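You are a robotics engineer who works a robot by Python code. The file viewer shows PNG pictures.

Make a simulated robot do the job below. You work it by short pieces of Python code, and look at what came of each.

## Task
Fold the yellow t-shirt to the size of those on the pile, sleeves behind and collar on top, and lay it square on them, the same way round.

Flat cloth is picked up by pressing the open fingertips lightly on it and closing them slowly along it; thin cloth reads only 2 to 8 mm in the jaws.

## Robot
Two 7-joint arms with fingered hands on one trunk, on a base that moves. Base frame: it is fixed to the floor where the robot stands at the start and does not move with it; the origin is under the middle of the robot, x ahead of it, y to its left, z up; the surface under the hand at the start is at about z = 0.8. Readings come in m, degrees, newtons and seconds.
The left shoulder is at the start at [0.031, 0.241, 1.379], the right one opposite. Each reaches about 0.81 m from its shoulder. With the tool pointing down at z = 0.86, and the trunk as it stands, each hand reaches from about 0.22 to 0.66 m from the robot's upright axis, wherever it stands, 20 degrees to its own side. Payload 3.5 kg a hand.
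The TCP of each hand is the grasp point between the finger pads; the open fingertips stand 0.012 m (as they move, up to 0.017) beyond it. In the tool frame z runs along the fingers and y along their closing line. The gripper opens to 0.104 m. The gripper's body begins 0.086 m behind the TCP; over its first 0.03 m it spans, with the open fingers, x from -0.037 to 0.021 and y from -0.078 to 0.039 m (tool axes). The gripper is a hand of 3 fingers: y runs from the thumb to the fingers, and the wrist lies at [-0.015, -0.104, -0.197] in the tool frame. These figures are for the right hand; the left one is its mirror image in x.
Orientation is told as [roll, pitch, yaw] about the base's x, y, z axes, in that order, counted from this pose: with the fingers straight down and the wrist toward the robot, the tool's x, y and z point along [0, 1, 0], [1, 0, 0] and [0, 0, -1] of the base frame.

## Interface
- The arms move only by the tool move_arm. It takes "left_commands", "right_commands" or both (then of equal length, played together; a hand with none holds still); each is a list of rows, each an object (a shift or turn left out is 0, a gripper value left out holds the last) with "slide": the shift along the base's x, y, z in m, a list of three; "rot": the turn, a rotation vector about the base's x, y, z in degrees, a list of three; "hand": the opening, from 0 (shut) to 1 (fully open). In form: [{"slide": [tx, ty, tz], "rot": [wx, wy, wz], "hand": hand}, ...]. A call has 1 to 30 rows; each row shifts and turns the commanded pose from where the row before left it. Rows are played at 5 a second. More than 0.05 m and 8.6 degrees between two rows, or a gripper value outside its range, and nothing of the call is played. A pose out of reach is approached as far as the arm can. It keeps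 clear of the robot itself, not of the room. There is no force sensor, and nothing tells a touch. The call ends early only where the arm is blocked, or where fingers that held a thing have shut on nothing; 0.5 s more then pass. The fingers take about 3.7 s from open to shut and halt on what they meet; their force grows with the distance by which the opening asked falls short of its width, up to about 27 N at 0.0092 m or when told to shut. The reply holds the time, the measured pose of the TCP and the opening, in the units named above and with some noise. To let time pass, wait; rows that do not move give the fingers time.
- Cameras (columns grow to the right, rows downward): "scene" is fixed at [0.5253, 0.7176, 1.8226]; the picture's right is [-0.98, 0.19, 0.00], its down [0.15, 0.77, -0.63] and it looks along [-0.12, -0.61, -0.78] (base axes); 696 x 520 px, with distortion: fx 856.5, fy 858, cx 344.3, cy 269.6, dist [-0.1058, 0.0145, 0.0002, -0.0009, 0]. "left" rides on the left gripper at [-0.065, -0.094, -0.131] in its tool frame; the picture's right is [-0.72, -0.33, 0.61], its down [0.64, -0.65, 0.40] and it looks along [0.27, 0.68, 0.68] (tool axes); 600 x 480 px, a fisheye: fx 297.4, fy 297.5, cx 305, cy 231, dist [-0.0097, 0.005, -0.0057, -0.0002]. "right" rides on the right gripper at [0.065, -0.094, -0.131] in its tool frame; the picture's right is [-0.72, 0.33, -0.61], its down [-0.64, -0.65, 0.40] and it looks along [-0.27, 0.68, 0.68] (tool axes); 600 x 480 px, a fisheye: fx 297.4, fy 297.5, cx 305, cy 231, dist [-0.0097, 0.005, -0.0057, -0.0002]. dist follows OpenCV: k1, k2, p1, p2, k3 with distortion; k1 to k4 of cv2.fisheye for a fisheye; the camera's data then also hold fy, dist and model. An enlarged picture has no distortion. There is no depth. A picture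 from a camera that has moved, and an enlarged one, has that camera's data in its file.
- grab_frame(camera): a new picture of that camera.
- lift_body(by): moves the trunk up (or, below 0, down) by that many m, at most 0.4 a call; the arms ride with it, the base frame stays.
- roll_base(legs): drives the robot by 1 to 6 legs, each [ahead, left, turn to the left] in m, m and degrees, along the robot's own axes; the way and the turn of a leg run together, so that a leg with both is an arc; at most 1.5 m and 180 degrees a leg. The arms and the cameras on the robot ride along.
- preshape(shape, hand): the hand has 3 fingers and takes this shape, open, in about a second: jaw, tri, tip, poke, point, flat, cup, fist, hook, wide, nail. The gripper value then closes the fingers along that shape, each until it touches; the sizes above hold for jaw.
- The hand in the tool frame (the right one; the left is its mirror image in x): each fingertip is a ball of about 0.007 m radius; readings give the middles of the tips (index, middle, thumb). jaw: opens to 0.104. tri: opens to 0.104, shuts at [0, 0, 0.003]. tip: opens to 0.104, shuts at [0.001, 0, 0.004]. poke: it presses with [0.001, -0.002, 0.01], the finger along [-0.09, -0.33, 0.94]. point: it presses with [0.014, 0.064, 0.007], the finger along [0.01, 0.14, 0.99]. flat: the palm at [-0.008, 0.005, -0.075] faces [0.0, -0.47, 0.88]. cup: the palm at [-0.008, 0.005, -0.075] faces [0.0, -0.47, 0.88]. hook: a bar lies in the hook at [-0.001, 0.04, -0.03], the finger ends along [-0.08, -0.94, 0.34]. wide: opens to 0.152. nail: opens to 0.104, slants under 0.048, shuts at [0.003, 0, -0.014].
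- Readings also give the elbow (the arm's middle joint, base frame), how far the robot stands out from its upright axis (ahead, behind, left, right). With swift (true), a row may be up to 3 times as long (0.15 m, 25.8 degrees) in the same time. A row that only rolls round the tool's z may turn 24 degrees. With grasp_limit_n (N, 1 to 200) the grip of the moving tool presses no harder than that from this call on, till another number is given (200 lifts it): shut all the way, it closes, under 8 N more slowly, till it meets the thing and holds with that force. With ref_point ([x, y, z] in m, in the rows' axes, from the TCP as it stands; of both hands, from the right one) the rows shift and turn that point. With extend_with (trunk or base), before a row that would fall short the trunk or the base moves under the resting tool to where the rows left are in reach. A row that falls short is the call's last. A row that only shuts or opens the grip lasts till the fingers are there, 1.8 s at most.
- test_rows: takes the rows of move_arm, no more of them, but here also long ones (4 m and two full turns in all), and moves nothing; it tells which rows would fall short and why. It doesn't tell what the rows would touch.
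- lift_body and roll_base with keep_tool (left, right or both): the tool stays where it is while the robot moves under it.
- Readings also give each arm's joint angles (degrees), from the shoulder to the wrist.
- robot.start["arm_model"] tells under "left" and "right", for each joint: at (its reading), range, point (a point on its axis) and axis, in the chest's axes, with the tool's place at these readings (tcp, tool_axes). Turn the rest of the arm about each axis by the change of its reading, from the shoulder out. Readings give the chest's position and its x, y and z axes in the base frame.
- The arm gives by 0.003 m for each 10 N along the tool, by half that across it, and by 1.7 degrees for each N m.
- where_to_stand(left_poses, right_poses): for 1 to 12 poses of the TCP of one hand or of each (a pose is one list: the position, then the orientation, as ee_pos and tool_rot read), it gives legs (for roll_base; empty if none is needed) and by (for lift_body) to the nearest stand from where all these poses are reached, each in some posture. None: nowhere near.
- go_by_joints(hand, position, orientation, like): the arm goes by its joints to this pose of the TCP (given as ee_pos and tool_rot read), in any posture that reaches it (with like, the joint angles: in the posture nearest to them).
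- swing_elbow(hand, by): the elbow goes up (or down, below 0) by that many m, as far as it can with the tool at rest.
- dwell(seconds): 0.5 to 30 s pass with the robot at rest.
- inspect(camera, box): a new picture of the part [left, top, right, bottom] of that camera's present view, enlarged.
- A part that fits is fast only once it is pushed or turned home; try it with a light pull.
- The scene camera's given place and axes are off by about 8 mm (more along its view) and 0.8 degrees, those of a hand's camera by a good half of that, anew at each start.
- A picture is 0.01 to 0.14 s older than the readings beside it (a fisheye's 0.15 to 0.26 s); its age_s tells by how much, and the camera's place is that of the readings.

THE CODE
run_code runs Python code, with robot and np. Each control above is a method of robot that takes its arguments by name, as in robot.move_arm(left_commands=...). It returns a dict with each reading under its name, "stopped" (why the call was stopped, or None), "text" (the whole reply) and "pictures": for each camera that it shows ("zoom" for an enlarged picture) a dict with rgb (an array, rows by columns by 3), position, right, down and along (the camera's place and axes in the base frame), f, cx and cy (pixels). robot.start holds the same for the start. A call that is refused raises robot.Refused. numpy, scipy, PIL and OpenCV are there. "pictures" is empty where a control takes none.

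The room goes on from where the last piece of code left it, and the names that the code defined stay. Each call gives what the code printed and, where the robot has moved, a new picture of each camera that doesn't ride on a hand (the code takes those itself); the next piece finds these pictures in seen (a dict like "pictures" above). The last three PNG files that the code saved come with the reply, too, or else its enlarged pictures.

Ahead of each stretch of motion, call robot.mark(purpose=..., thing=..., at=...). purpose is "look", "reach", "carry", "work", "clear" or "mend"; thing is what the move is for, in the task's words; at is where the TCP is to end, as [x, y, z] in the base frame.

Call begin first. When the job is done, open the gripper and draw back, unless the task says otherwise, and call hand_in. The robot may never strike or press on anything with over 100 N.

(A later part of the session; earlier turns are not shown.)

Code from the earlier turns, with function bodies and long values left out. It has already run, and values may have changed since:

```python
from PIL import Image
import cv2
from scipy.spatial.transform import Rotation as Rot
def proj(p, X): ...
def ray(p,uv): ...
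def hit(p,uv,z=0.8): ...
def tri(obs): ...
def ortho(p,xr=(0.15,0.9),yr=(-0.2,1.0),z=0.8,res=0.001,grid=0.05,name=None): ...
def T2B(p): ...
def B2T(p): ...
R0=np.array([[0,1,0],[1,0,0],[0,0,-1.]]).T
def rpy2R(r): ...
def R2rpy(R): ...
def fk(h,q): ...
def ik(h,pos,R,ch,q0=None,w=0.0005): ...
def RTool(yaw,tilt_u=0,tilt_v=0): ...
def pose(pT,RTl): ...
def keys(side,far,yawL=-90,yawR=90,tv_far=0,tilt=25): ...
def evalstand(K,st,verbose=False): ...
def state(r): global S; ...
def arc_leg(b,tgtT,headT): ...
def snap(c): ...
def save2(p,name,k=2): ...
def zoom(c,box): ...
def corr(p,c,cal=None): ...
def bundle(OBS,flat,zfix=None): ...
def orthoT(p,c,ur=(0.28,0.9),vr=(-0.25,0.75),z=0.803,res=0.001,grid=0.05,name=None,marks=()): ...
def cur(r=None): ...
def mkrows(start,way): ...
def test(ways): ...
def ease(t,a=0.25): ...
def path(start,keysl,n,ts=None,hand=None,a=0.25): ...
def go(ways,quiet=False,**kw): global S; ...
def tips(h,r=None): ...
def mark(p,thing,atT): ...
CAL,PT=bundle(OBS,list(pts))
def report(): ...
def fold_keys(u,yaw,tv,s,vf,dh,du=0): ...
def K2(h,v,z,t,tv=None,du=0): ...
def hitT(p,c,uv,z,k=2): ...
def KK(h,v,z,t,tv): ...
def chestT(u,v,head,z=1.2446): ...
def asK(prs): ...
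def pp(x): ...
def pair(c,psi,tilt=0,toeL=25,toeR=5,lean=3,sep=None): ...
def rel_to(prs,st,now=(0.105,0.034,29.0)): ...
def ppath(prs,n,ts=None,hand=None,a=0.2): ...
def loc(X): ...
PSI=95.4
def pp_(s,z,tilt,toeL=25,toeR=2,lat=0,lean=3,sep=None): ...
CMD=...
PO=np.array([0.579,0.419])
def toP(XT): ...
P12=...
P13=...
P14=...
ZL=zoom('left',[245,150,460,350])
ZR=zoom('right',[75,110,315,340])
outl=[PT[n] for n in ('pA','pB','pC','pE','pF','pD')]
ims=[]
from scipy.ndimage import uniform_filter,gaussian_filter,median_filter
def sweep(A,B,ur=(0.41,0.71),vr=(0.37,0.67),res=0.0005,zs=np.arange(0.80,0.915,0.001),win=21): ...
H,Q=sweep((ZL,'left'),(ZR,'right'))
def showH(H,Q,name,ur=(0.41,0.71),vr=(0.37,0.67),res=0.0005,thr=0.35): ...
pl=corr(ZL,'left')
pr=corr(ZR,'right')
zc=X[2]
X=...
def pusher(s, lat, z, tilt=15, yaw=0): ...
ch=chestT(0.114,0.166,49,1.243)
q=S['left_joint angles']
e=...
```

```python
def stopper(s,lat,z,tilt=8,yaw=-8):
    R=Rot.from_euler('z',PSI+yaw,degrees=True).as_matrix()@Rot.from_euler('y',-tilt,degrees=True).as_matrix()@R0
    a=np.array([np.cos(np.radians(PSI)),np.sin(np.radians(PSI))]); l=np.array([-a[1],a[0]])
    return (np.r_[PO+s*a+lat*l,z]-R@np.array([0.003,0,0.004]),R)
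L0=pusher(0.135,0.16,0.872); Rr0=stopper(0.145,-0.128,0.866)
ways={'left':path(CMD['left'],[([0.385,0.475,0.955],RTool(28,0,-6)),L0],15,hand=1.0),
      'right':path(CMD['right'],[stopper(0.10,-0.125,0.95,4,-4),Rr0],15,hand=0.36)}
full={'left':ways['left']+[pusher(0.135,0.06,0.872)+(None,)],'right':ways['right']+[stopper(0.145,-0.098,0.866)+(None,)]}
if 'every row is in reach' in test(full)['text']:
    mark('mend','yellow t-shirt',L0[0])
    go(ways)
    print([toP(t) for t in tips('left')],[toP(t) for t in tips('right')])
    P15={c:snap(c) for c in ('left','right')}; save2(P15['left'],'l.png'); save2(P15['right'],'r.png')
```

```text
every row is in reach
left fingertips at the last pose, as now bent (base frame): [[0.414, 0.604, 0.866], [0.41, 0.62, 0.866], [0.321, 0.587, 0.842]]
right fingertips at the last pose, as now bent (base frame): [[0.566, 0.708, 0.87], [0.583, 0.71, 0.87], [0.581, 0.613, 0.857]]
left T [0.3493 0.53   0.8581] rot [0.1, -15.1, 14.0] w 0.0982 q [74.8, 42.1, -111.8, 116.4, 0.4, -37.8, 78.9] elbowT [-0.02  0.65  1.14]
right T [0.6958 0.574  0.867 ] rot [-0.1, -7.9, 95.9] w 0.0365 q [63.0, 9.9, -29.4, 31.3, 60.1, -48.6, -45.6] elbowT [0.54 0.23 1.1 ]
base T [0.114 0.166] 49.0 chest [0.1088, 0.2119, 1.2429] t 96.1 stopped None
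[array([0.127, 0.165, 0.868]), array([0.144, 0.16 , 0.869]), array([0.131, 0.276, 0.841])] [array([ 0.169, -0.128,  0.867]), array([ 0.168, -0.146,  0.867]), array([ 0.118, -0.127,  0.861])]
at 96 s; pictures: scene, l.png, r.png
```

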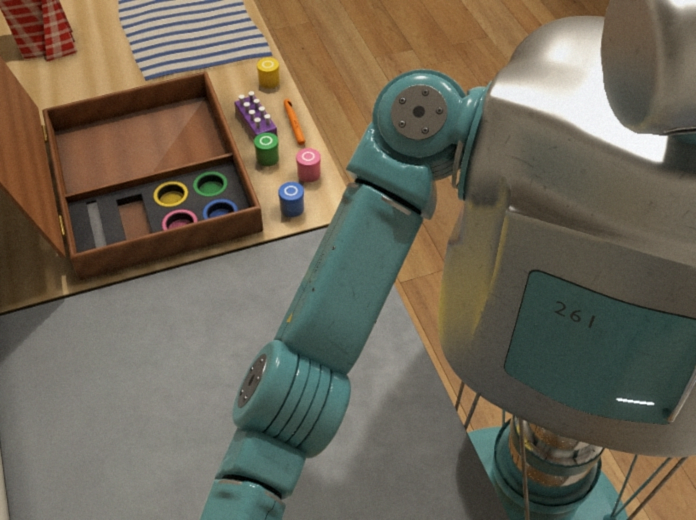

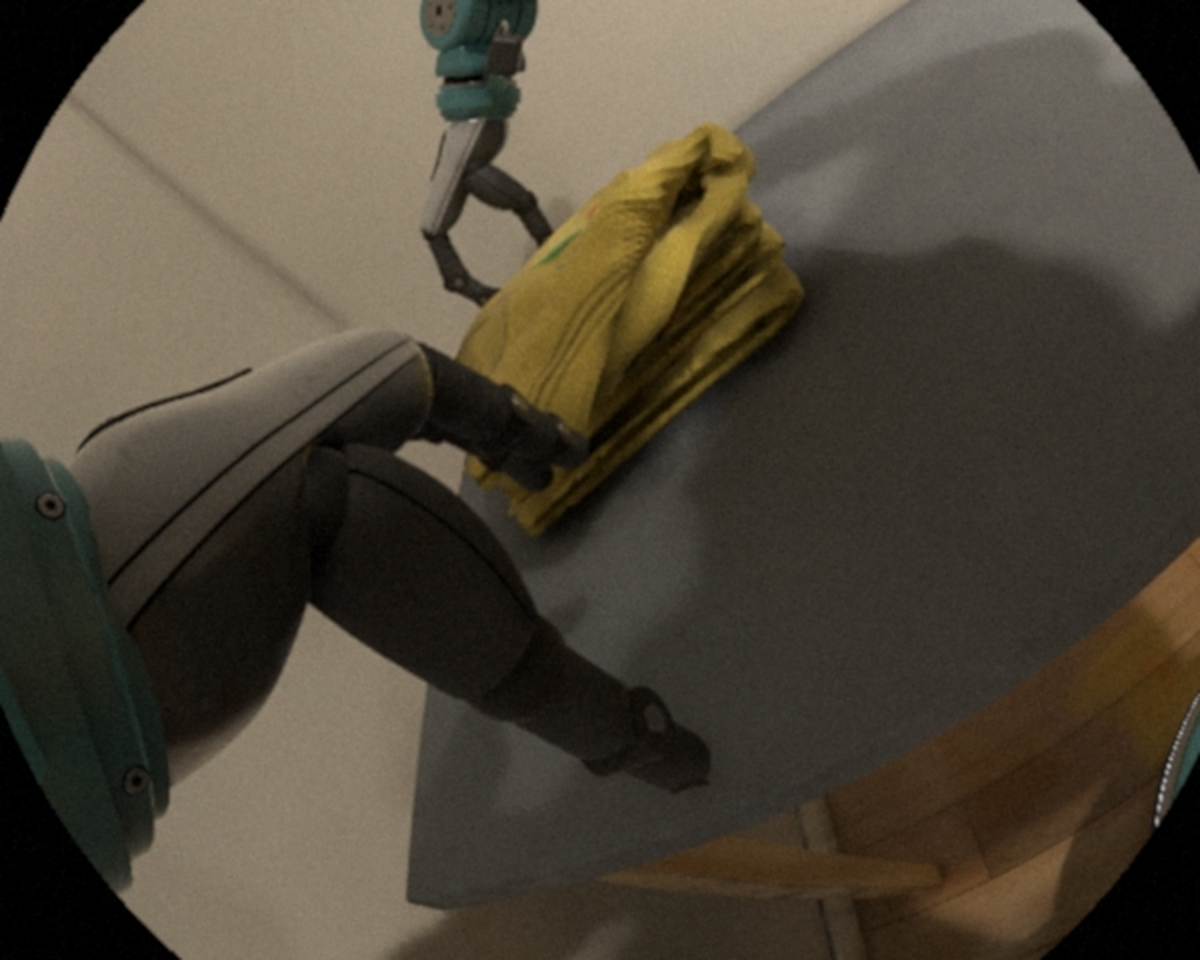

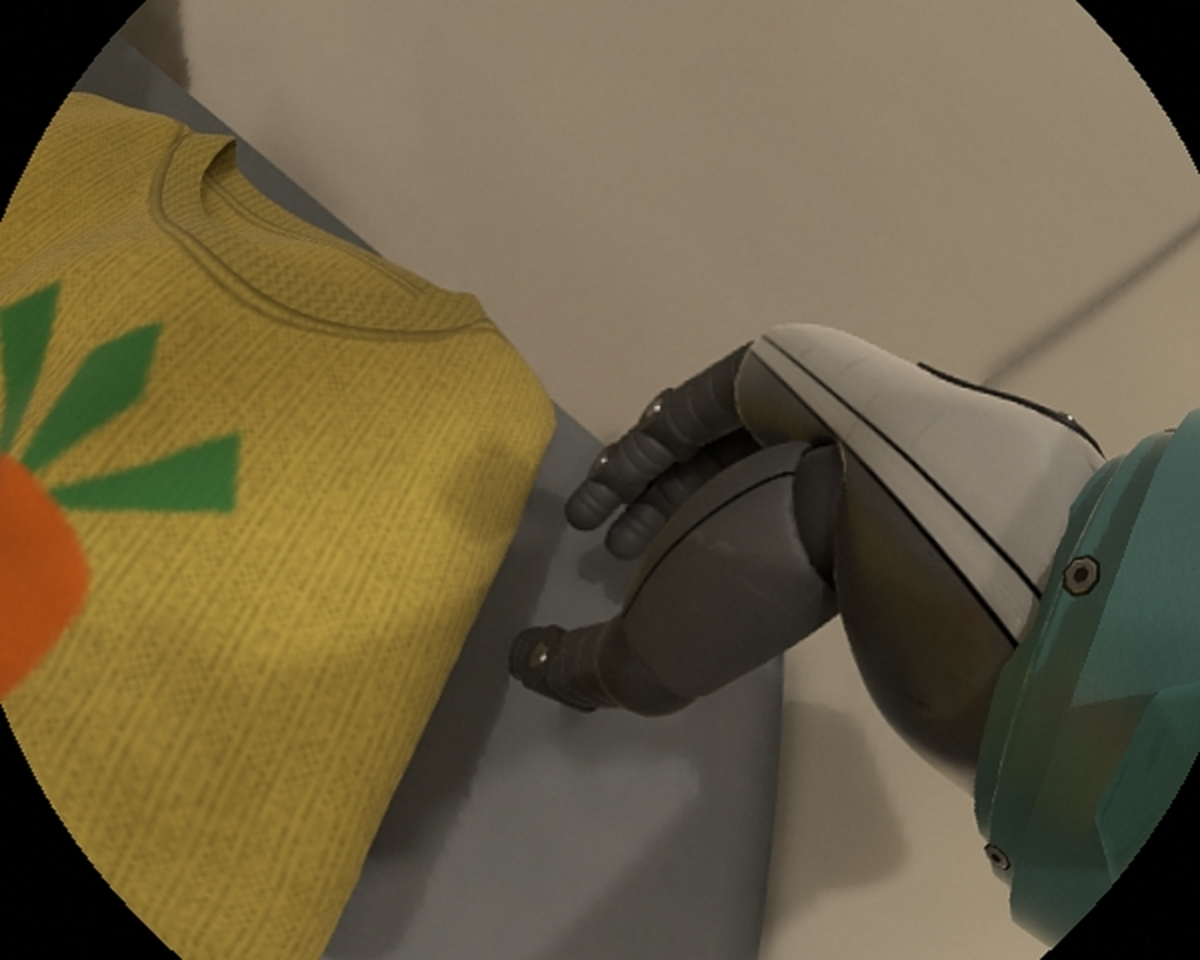

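```python
ZN=zoom('left',[220,55,410,275]); 
im=np.clip((ZN['rgb']/255.)**0.7*300,0,255).astype(np.uint8); im=cv2.resize(im,None,fx=2,fy=2,interpolation=cv2.INTER_CUBIC)
def PtoB(s,lat,z):
    a=np.array([np.cos(np.radians(PSI)),np.sin(np.radians(PSI))]); l=np.array([-a[1],a[0]]); return T2B(np.r_[PO+s*a+lat*l,z])
im2=im.copy(); pz=corr(ZN,'left')
for lat,z,col in ((0.088,0.853,(255,0,255)),(0.125,0.853,(0,255,255)),(0.125,0.87,(255,0,0))):
    U=proj(pz,np.array([PtoB(s,lat,z) for s in (0,0.05,0.1,0.15,0.2)]))*2
    cv2.polylines(im2,[U.astype(np.int32)],False,col,1,cv2.LINE_AA)
    for u in U: cv2.circle(im2,tuple(u.astype(int)),4,col,-1)
Image.fromarray(im).save('a.png'); Image.fromarray(im2).save('b.png')
```

```text
at 96 s; pictures: a.png, b.png
```

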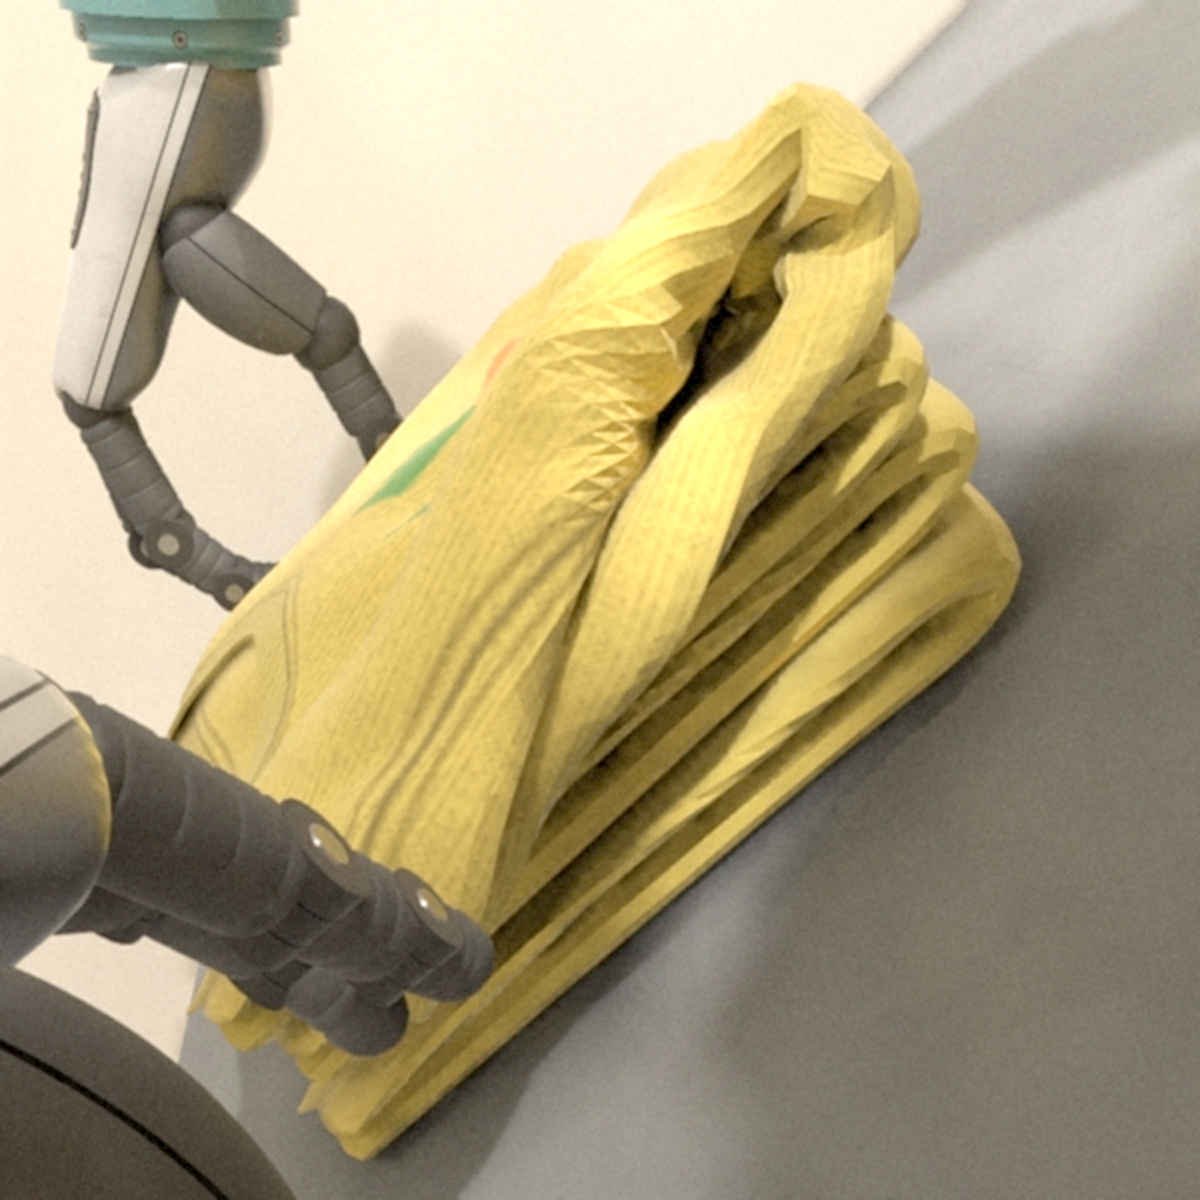

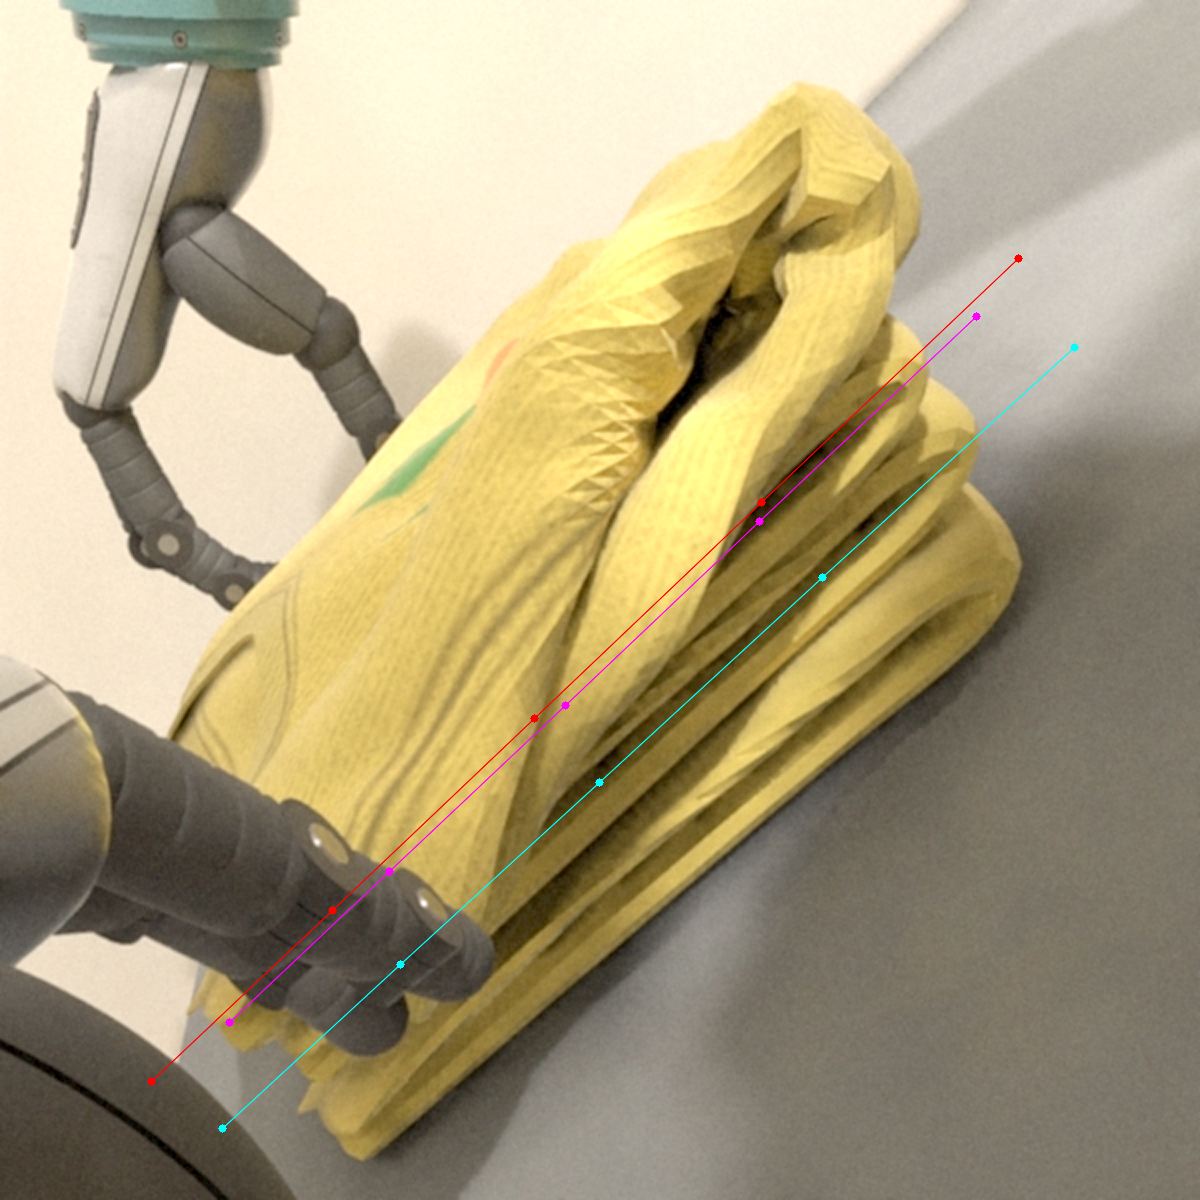

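```python
def LP(s,lat,z,tilt=5,yaw=0,roll=0):
    R=Rot.from_euler('z',PSI-90+yaw,degrees=True).as_matrix()@Rot.from_euler('y',-tilt,degrees=True).as_matrix()@Rot.from_euler('x',roll,degrees=True).as_matrix()@R0
    return (B2T(PtoB(s,lat,z)),R)
wl=path(CMD['left'],[LP(0.14,0.2,0.895,12),LP(0.152,0.12,0.918,7),LP(0.157,0.085,0.902,5)],18,ts=[0,0.3,0.72,1],hand=0.53,a=0.2)
wr=path(CMD['right'],[stopper(0.148,-0.094,0.869,4,-5)],6,a=0.3)
obs=(B2T(PtoB(0.03,-0.125,0.985)),RTool(PSI+12,0,0))
wr+=path(wr[-1],[stopper(0.14,-0.118,0.885,4,-4),stopper(0.10,-0.125,0.945,2,3),obs],12,ts=[0,0.2,0.55,1],a=0.2)
ways={'left':wl,'right':wr}
if 'every row is in reach' in test(ways)['text']:
    mark('mend','yellow t-shirt',LP(0.157,0.085,0.873)[0])
    go(ways)
    print([toP(t) for t in tips('left')])
    P16={c:snap(c) for c in ('left','right')}; save2(P16['left'],'l.png'); save2(P16['right'],'r.png')
```

```text
every row is in reach
left fingertips at the last pose, as now bent (base frame): [[0.447, 0.637, 0.9], [0.447, 0.654, 0.901], [0.336, 0.616, 0.892]]
right fingertips at the last pose, as now bent (base frame): [[0.611, 0.576, 0.978], [0.626, 0.584, 0.979], [0.639, 0.531, 0.979]]
left T [0.4794 0.5666 0.8995] rot [0.3, -5.0, 13.7] w 0.0541 q [97.8, 14.3, -123.6, 86.0, 50.3, -25.0, 61.7] elbowT [0.13 0.63 1.24]
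right T [0.7003 0.4598 0.9821] rot [0.1, -0.2, 115.4] w 0.0378 q [61.2, 28.5, -27.4, 64.2, 68.3, -83.4, -45.4] elbowT [0.59 0.14 1.11]
base T [0.114 0.166] 49.0 chest [0.1088, 0.2119, 1.2427] t 100.3 stopped None
[array([0.15 , 0.052, 0.899]), array([0.168, 0.049, 0.899]), array([0.157, 0.12 , 0.894])]
at 100 s; pictures: scene, l.png, r.png
```

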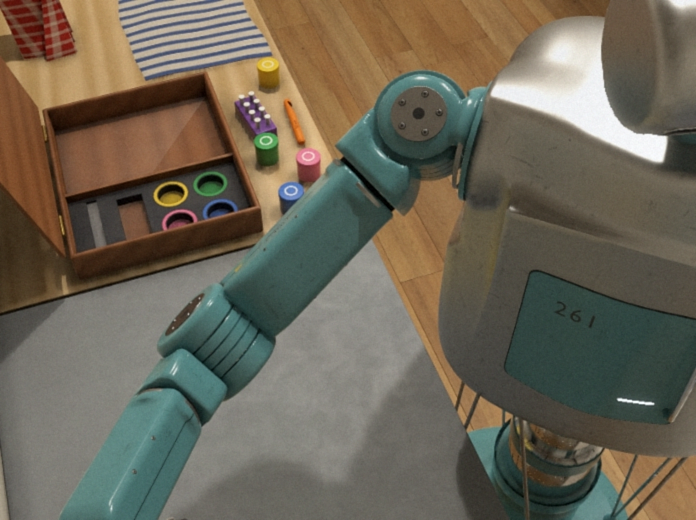

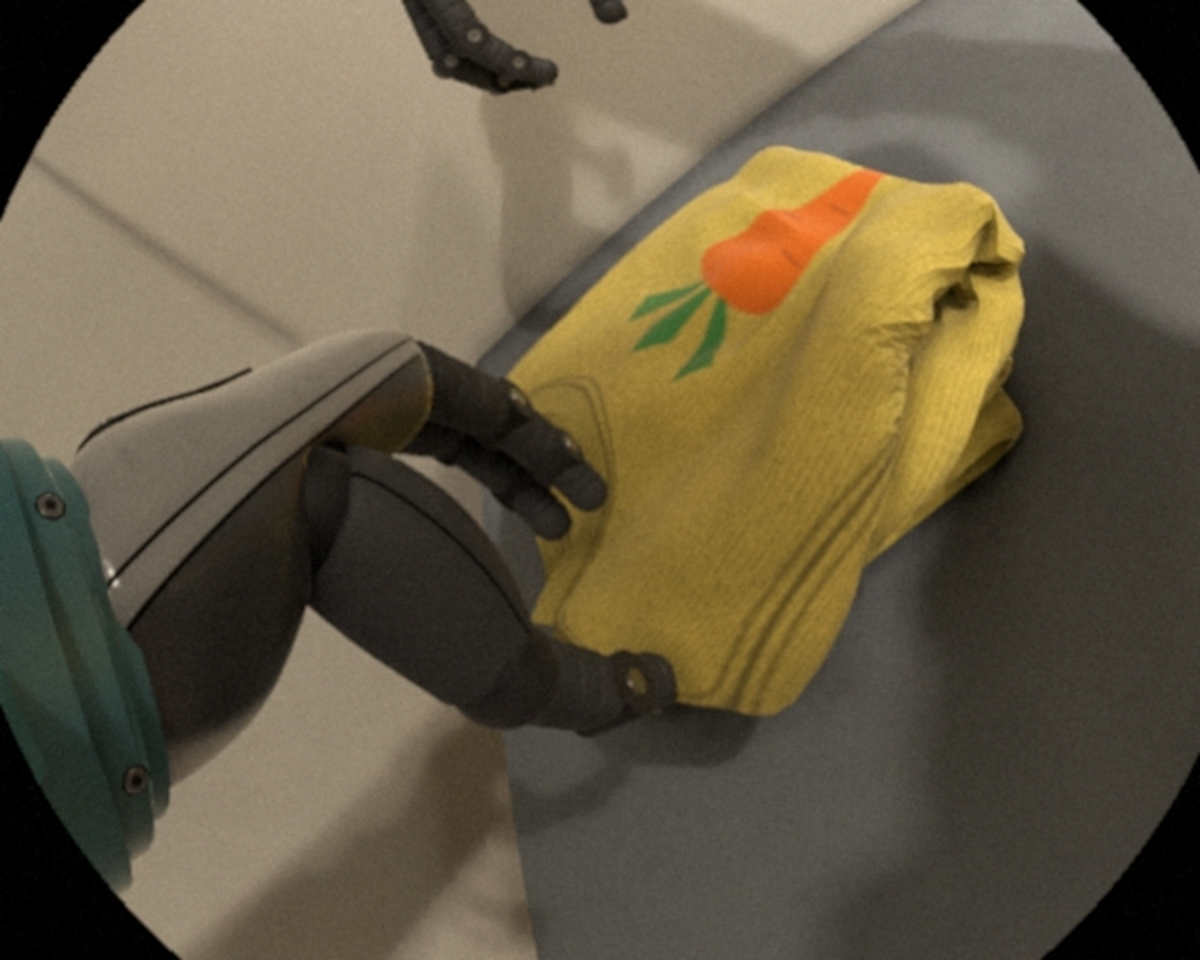

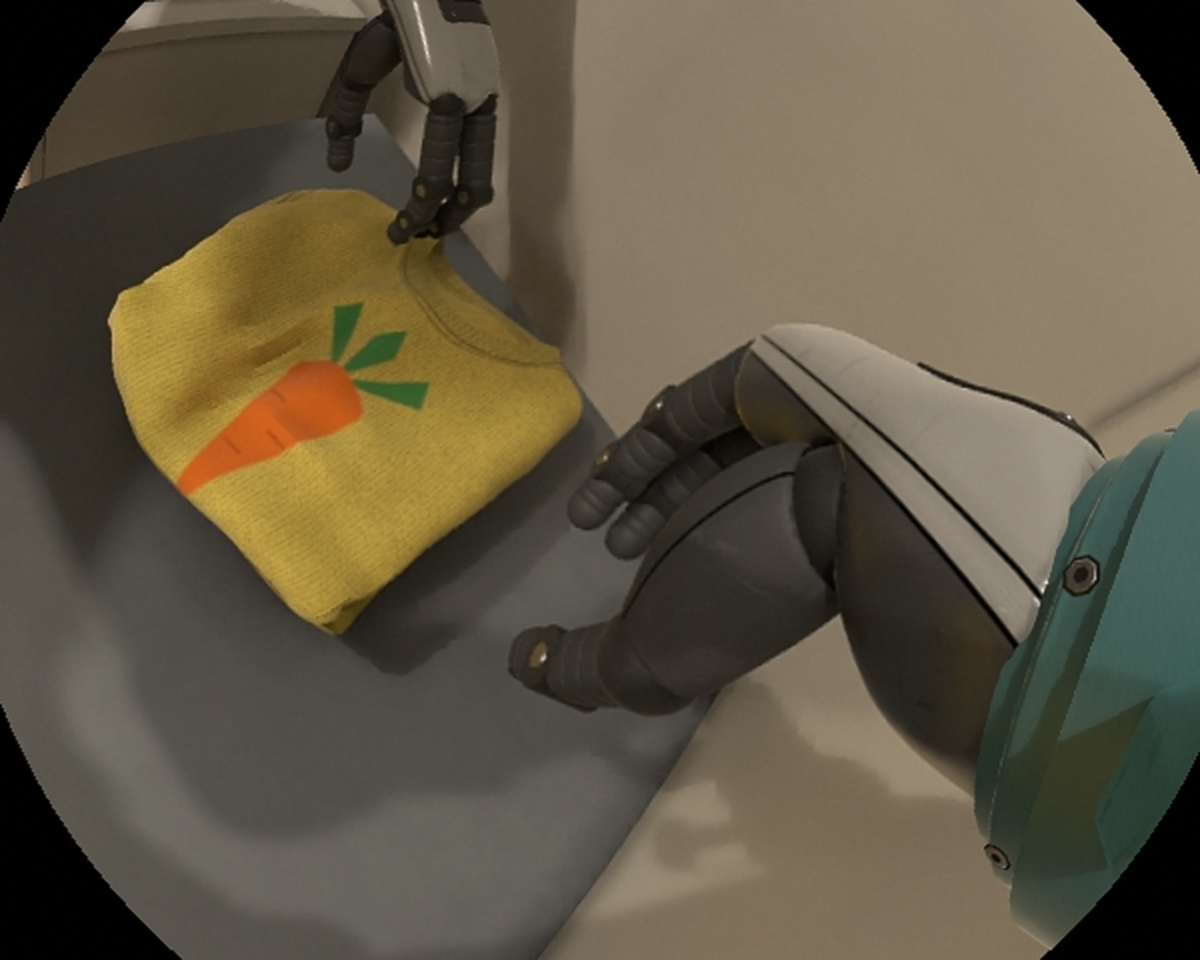

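```python
ZA=zoom('left',[240,180,480,380]); pz=corr(ZA,'left')
im=cv2.resize(np.clip((ZA['rgb']/255.)**0.8*280,0,255).astype(np.uint8),None,fx=2,fy=2,interpolation=cv2.INTER_CUBIC)
for s,lat,z in ((0.15,0.052,0.873),(0.168,0.049,0.873),(0.157,0.115,0.866),(0.157,0.085,0.878),(0.147,0.115,0.866)):
    u=proj(pz,PtoB(s,lat,z))*2; cv2.circle(im,tuple(u.astype(int)),8,(255,0,255),2)
Image.fromarray(im).save('a.png')
H,Q=sweep((ZA,'left'),(ZL,'left'),win=25); showH(H,Q,'h.png',thr=0.25)
pl=corr(P16['left'],'left'); pr=corr(P16['right'],'right')
for nm,a,b in (('leaf mid',(635,350),(405,332)),('leaf near',(676,380),(362,303))):
    X,e=tri([(pl,np.array(a)/2),(pr,np.array(b)/2)]); print(nm,toP(B2T(X)),np.round(e,3))
X,e=tri([(pl,np.array((556,627))/2),(corr(ZL,'left'),np.array((131,610))/2),(corr(ZR,'right'),np.array((800,258))/2)]); print('collar base',toP(B2T(X)),e)
X,e=tri([(pl,np.array((740,708))/2),(corr(ZL,'left'),np.array((135,880))/2)]); print('seam end',toP(B2T(X)),e)
print('far edge',[toP(hitT(P16['right'],'right',uv,0.868)) for uv in ((582,405),(520,480),(440,540),(380,590))])
```

```text
leaf mid [ 0.115 -0.002  0.889] [0. 0.]
leaf near [0.109 0.025 0.885] [0.001 0.001]
collar base [0.205 0.059 0.864] [0.0014305637492219058, 0.0029011294852449316, 0.001619155200217943]
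seam end [0.152 0.125 0.863] [0.004140444118163323, 0.004140444118163413]
far edge [array([ 0.205, -0.09 ,  0.868]), array([ 0.128, -0.098,  0.868]), array([ 0.067, -0.093,  0.868]), array([ 0.026, -0.091,  0.868])]
at 100 s; pictures: a.png, h.png
```

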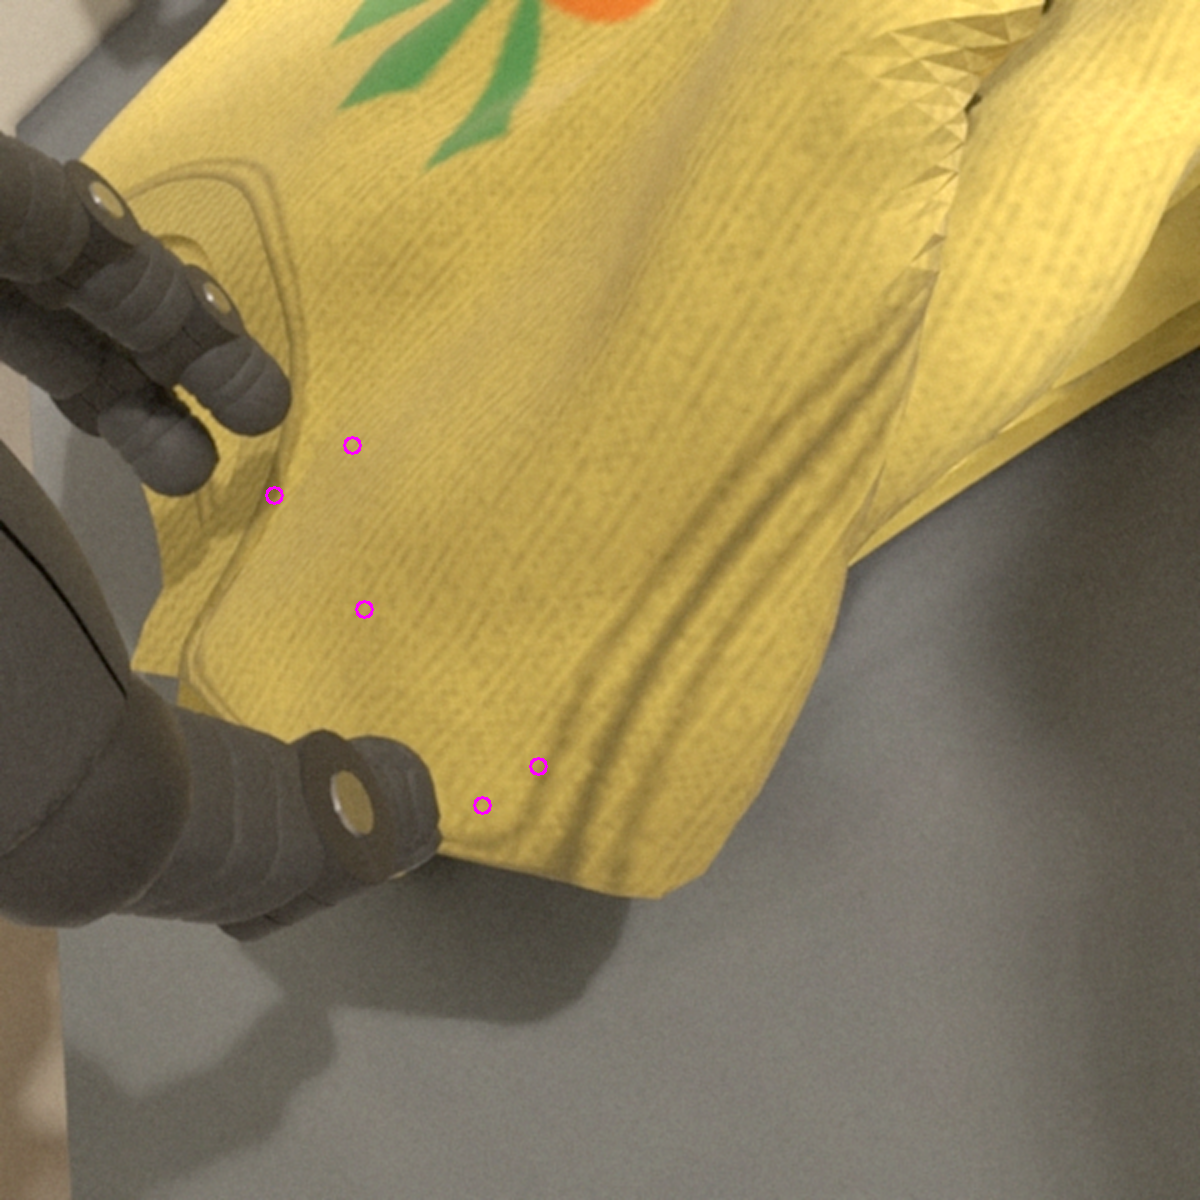

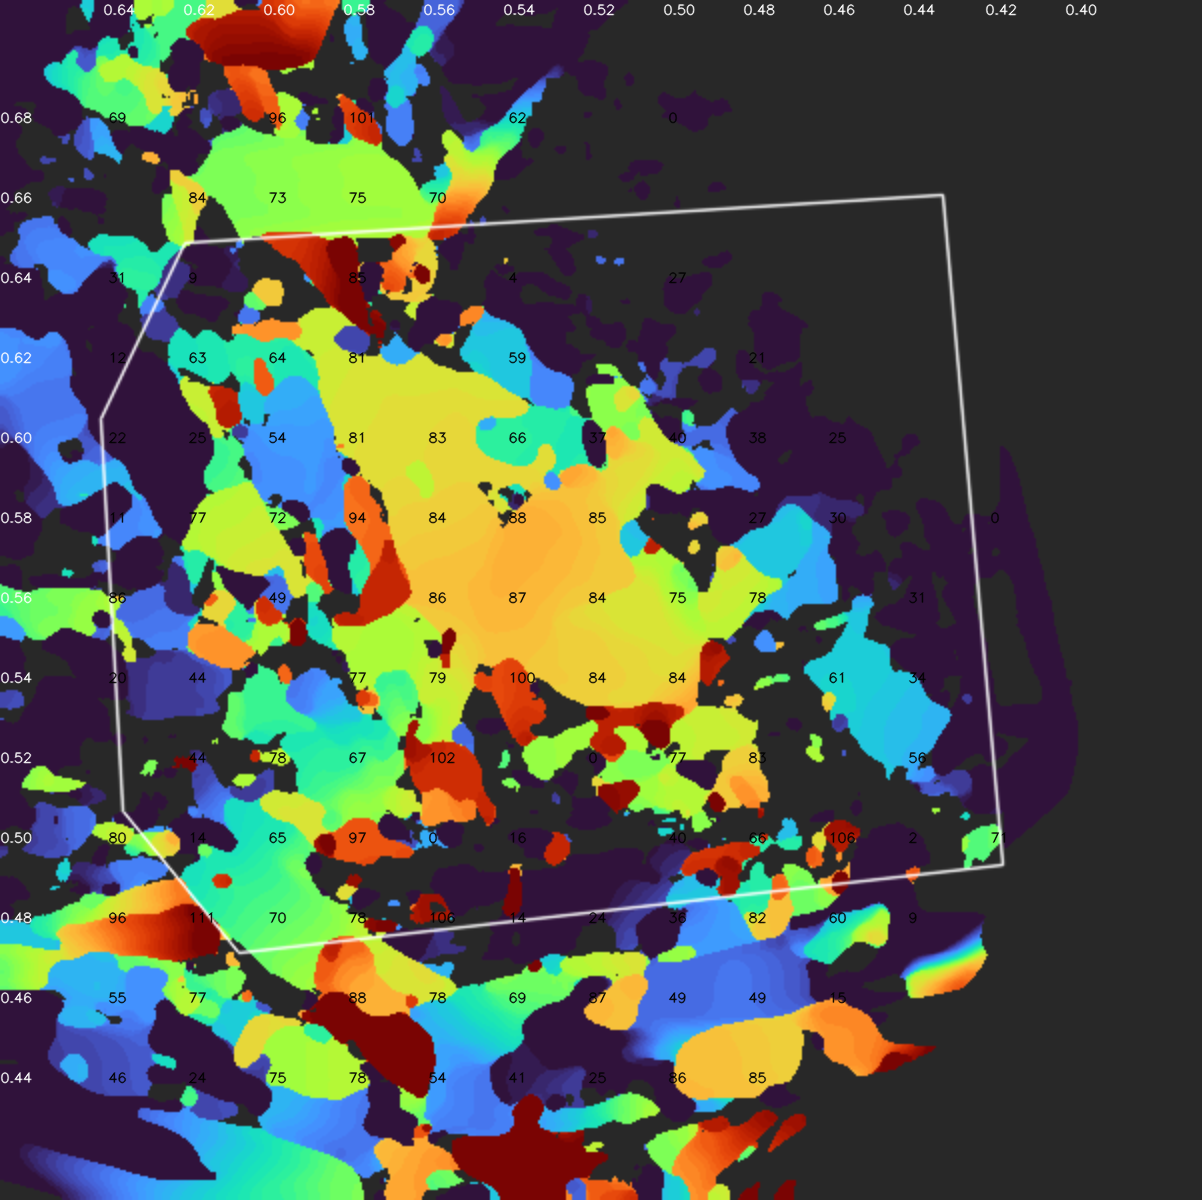

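```python
go({'left':path(CMD['left'],[LP(0.157,0.084,0.8735,3)],5)},quiet=True); report(); print([toP(t) for t in tips('left')])
dz=cur()['left'][0][2]-CMD['left'][0][2]
save2(zoom('left',[240,180,480,400]),'a.png')
```

```text
left meas-cmd [ 1.1 -0.6  2.6] rot err [-0.1 -1.1 -0.1] w 0.0534 tips [[-0.0057, 0.0326, 0.0042], [0.0103, 0.0345, 0.0032], [0.0003, -0.0348, 0.0029]] tip z [0.8743 0.8753 0.8707]
right meas-cmd [-1.  -0.8 -2.7] rot err [ 0.2  0.2 -0.3] w 0.0378 tips [[0.006, 0.0251, 0.0035], [-0.0112, 0.0263, 0.0034], [0.0004, -0.0263, 0.0025]] tip z [0.9789 0.979  0.9797]
[array([0.151, 0.05 , 0.874]), array([0.167, 0.048, 0.875]), array([0.157, 0.117, 0.871])]
at 102 s; pictures: scene, a.png
```

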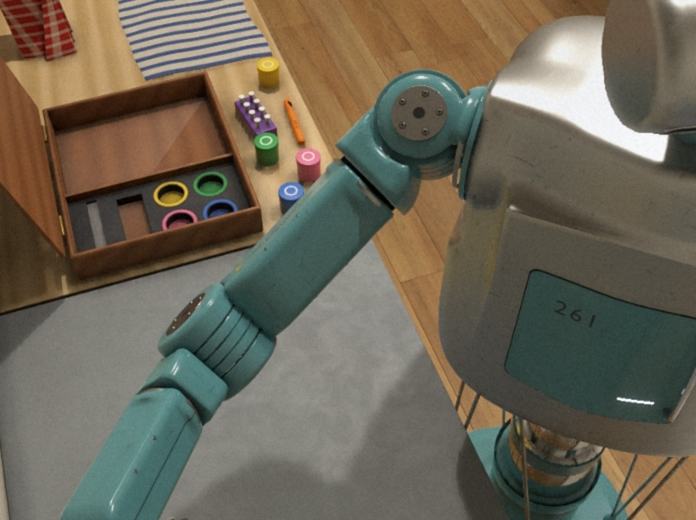

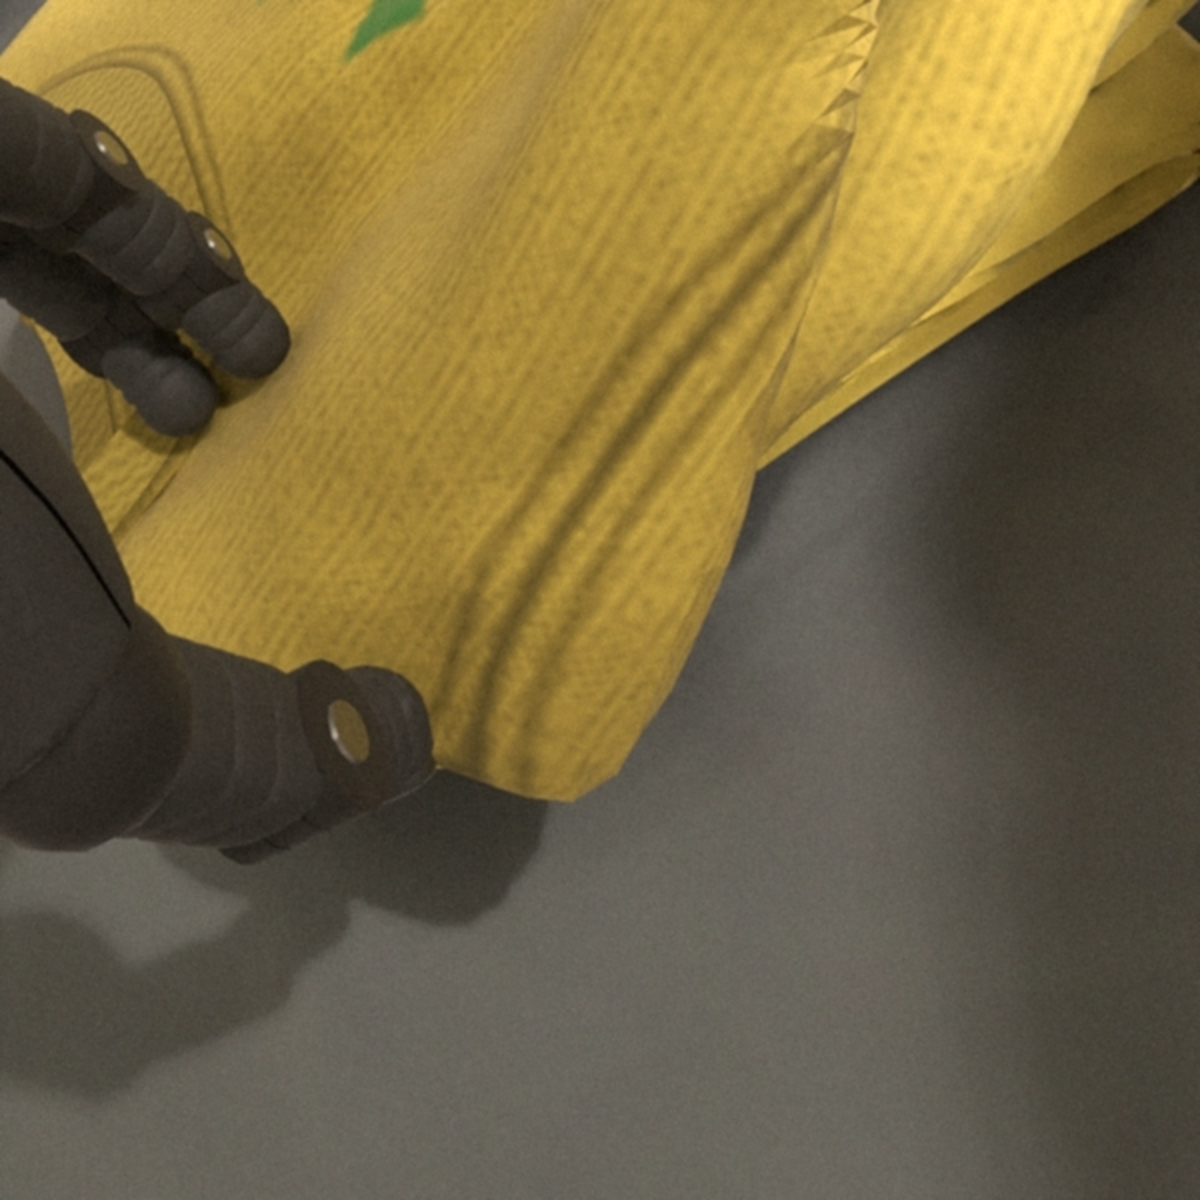

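```python
w=[LP(0.157,0.084,0.8783,4)+(0.53,)]
hs=list(np.linspace(0.53,0,14)[1:])
for i,hd in enumerate(hs):
    f=(i+1)/len(hs); w.append(LP(0.157,0.084-0.016*f,0.8783+0.0022*f,4)+(hd,))
w+=[w[-1]]*2
go({'left':w},quiet=True); report(); print([toP(t) for t in tips('left')])
save2(zoom('left',[230,160,480,400]),'a.png'); save2(zoom('right',[50,50,300,320]),'b.png')
```

```text
left meas-cmd [ 0.1 -1.6 -0.7] rot err [-0.2 -0.1 -0.2] w 0.008 tips [[-0.0013, 0.0112, 0.0045], [0.0111, 0.0092, 0.0019], [0.0011, -0.0055, 0.0007]] tip z [0.8761 0.8785 0.8787]
right meas-cmd [-0.3 -1.  -2.7] rot err [ 0.2  0.2 -0.3] w 0.0378 tips [[0.006, 0.0251, 0.0035], [-0.0112, 0.0263, 0.0034], [0.0004, -0.0263, 0.0025]] tip z [0.9789 0.979  0.9797]
[array([0.154, 0.057, 0.876]), array([0.166, 0.059, 0.879]), array([0.156, 0.074, 0.879])]
at 106 s; pictures: scene, a.png, b.png
```

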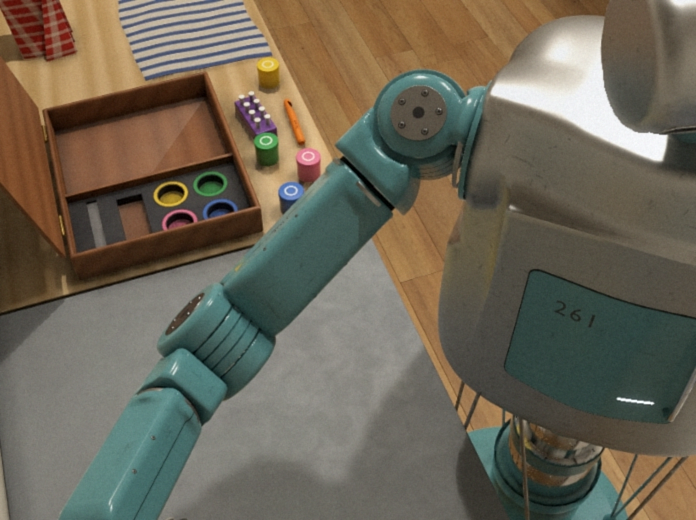

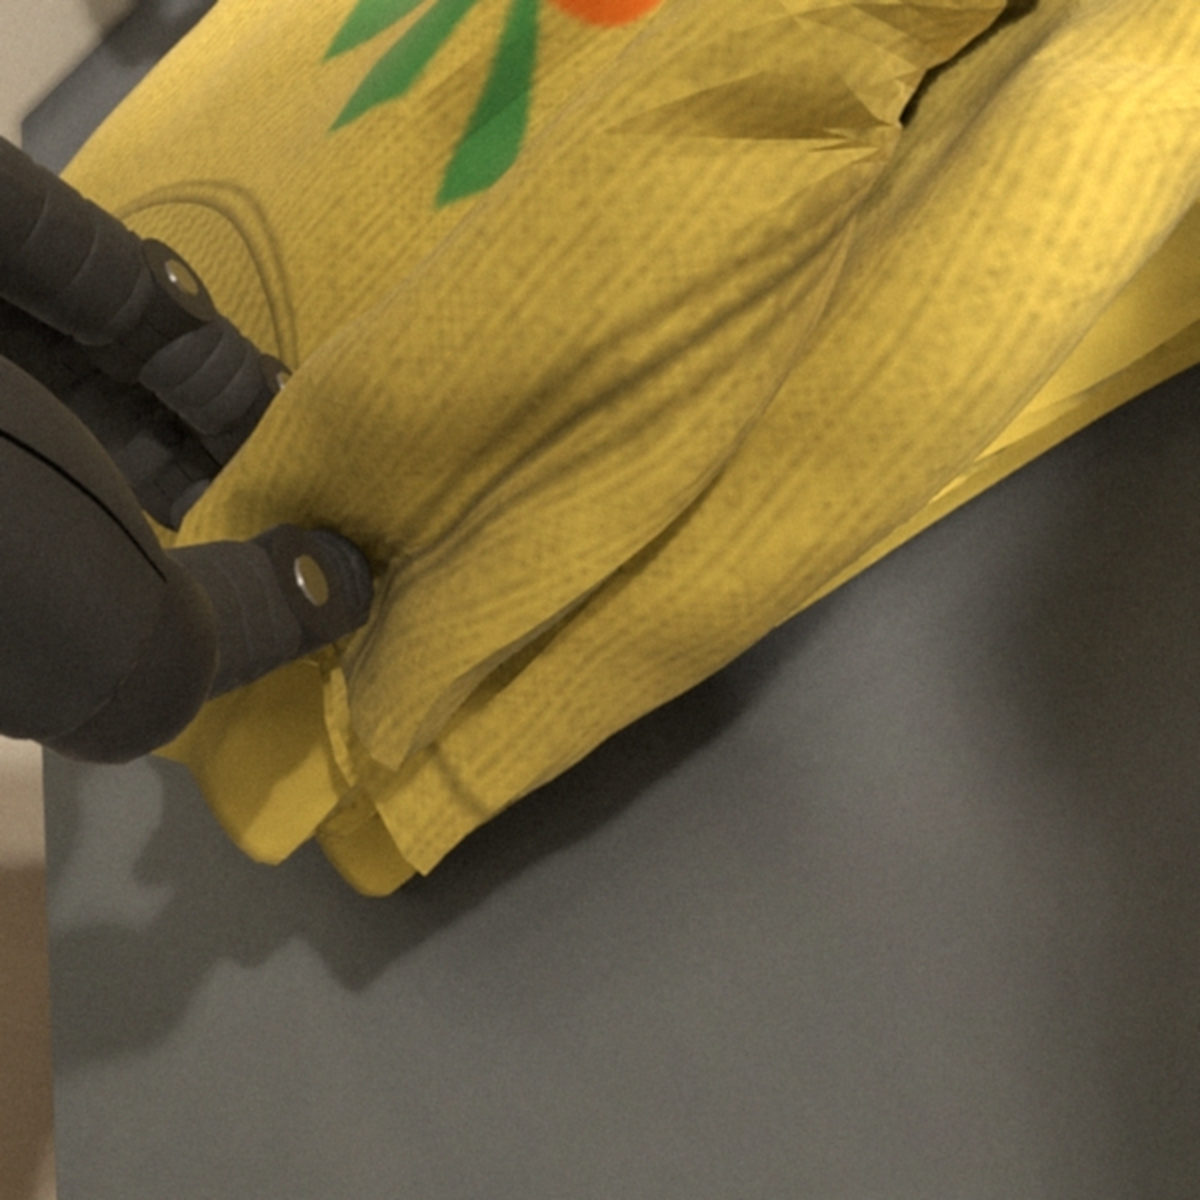

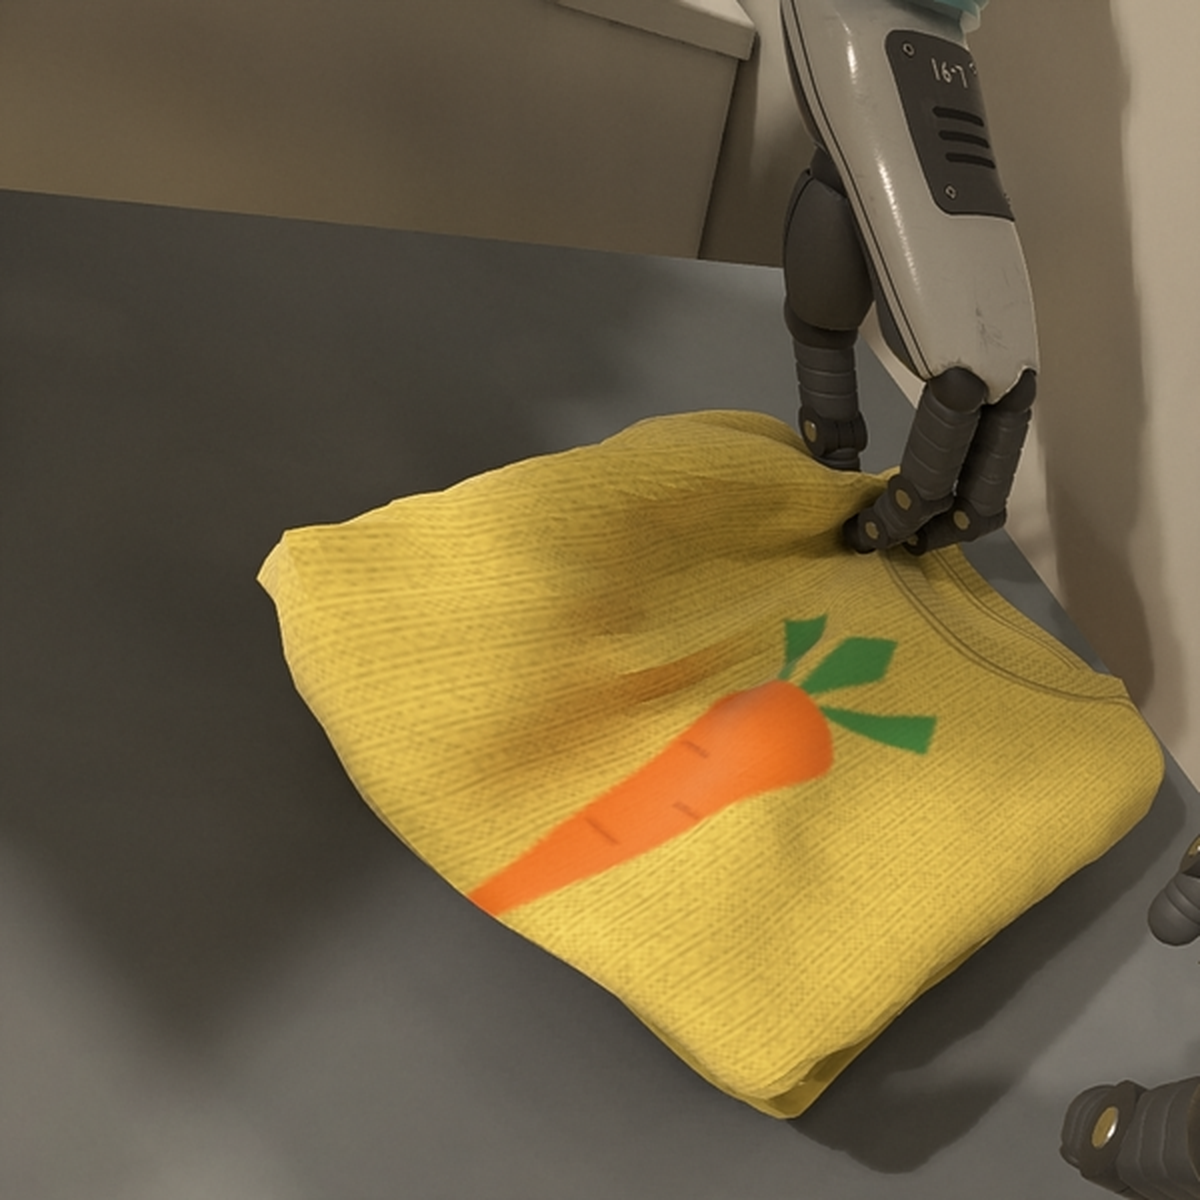

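```python
ZA=zoom('left',[230,160,480,400])
print('hem corner',[toP(hitT(ZA,'left',(425,875),z)) for z in (0.85,0.86,0.868)],'hem edge',[toP(hitT(ZA,'left',(770,630),z)) for z in (0.85,0.86,0.868)],'pile corner',toP(hitT(ZA,'left',(272,862),0.852)))
go({'left':path(CMD['left'],[LP(0.155,0.062,0.90,5),LP(0.15,0.04,0.925,8)],6)},quiet=True); report()
save2(zoom('left',[230,140,520,440]),'a.png'); save2(zoom('right',[50,30,300,320]),'b.png')
```

```text
hem corner [array([0.173, 0.106, 0.85 ]), array([0.167, 0.11 , 0.86 ]), array([0.162, 0.114, 0.868])] hem edge [array([0.11 , 0.104, 0.85 ]), array([0.109, 0.109, 0.86 ]), array([0.108, 0.113, 0.868])] pile corner [0.198 0.091 0.852]
left meas-cmd [-0.4 -0.5 -2. ] rot err [-0.2 -0.1  0.1] w 0.0058 tips [[-0.0113, 0.0093, 0.0036], [0.0098, 0.0097, 0.0032], [-0.0009, -0.004, 0.0014]] tip z [0.9208 0.9212 0.9211]
right meas-cmd [-0.4 -0.6 -2.9] rot err [ 0.1  0.3 -0.3] w 0.0378 tips [[0.006, 0.0251, 0.0035], [-0.0112, 0.0263, 0.0034], [0.0004, -0.0263, 0.0025]] tip z [0.9787 0.9788 0.9795]
at 108 s; pictures: scene, a.png, b.png
```

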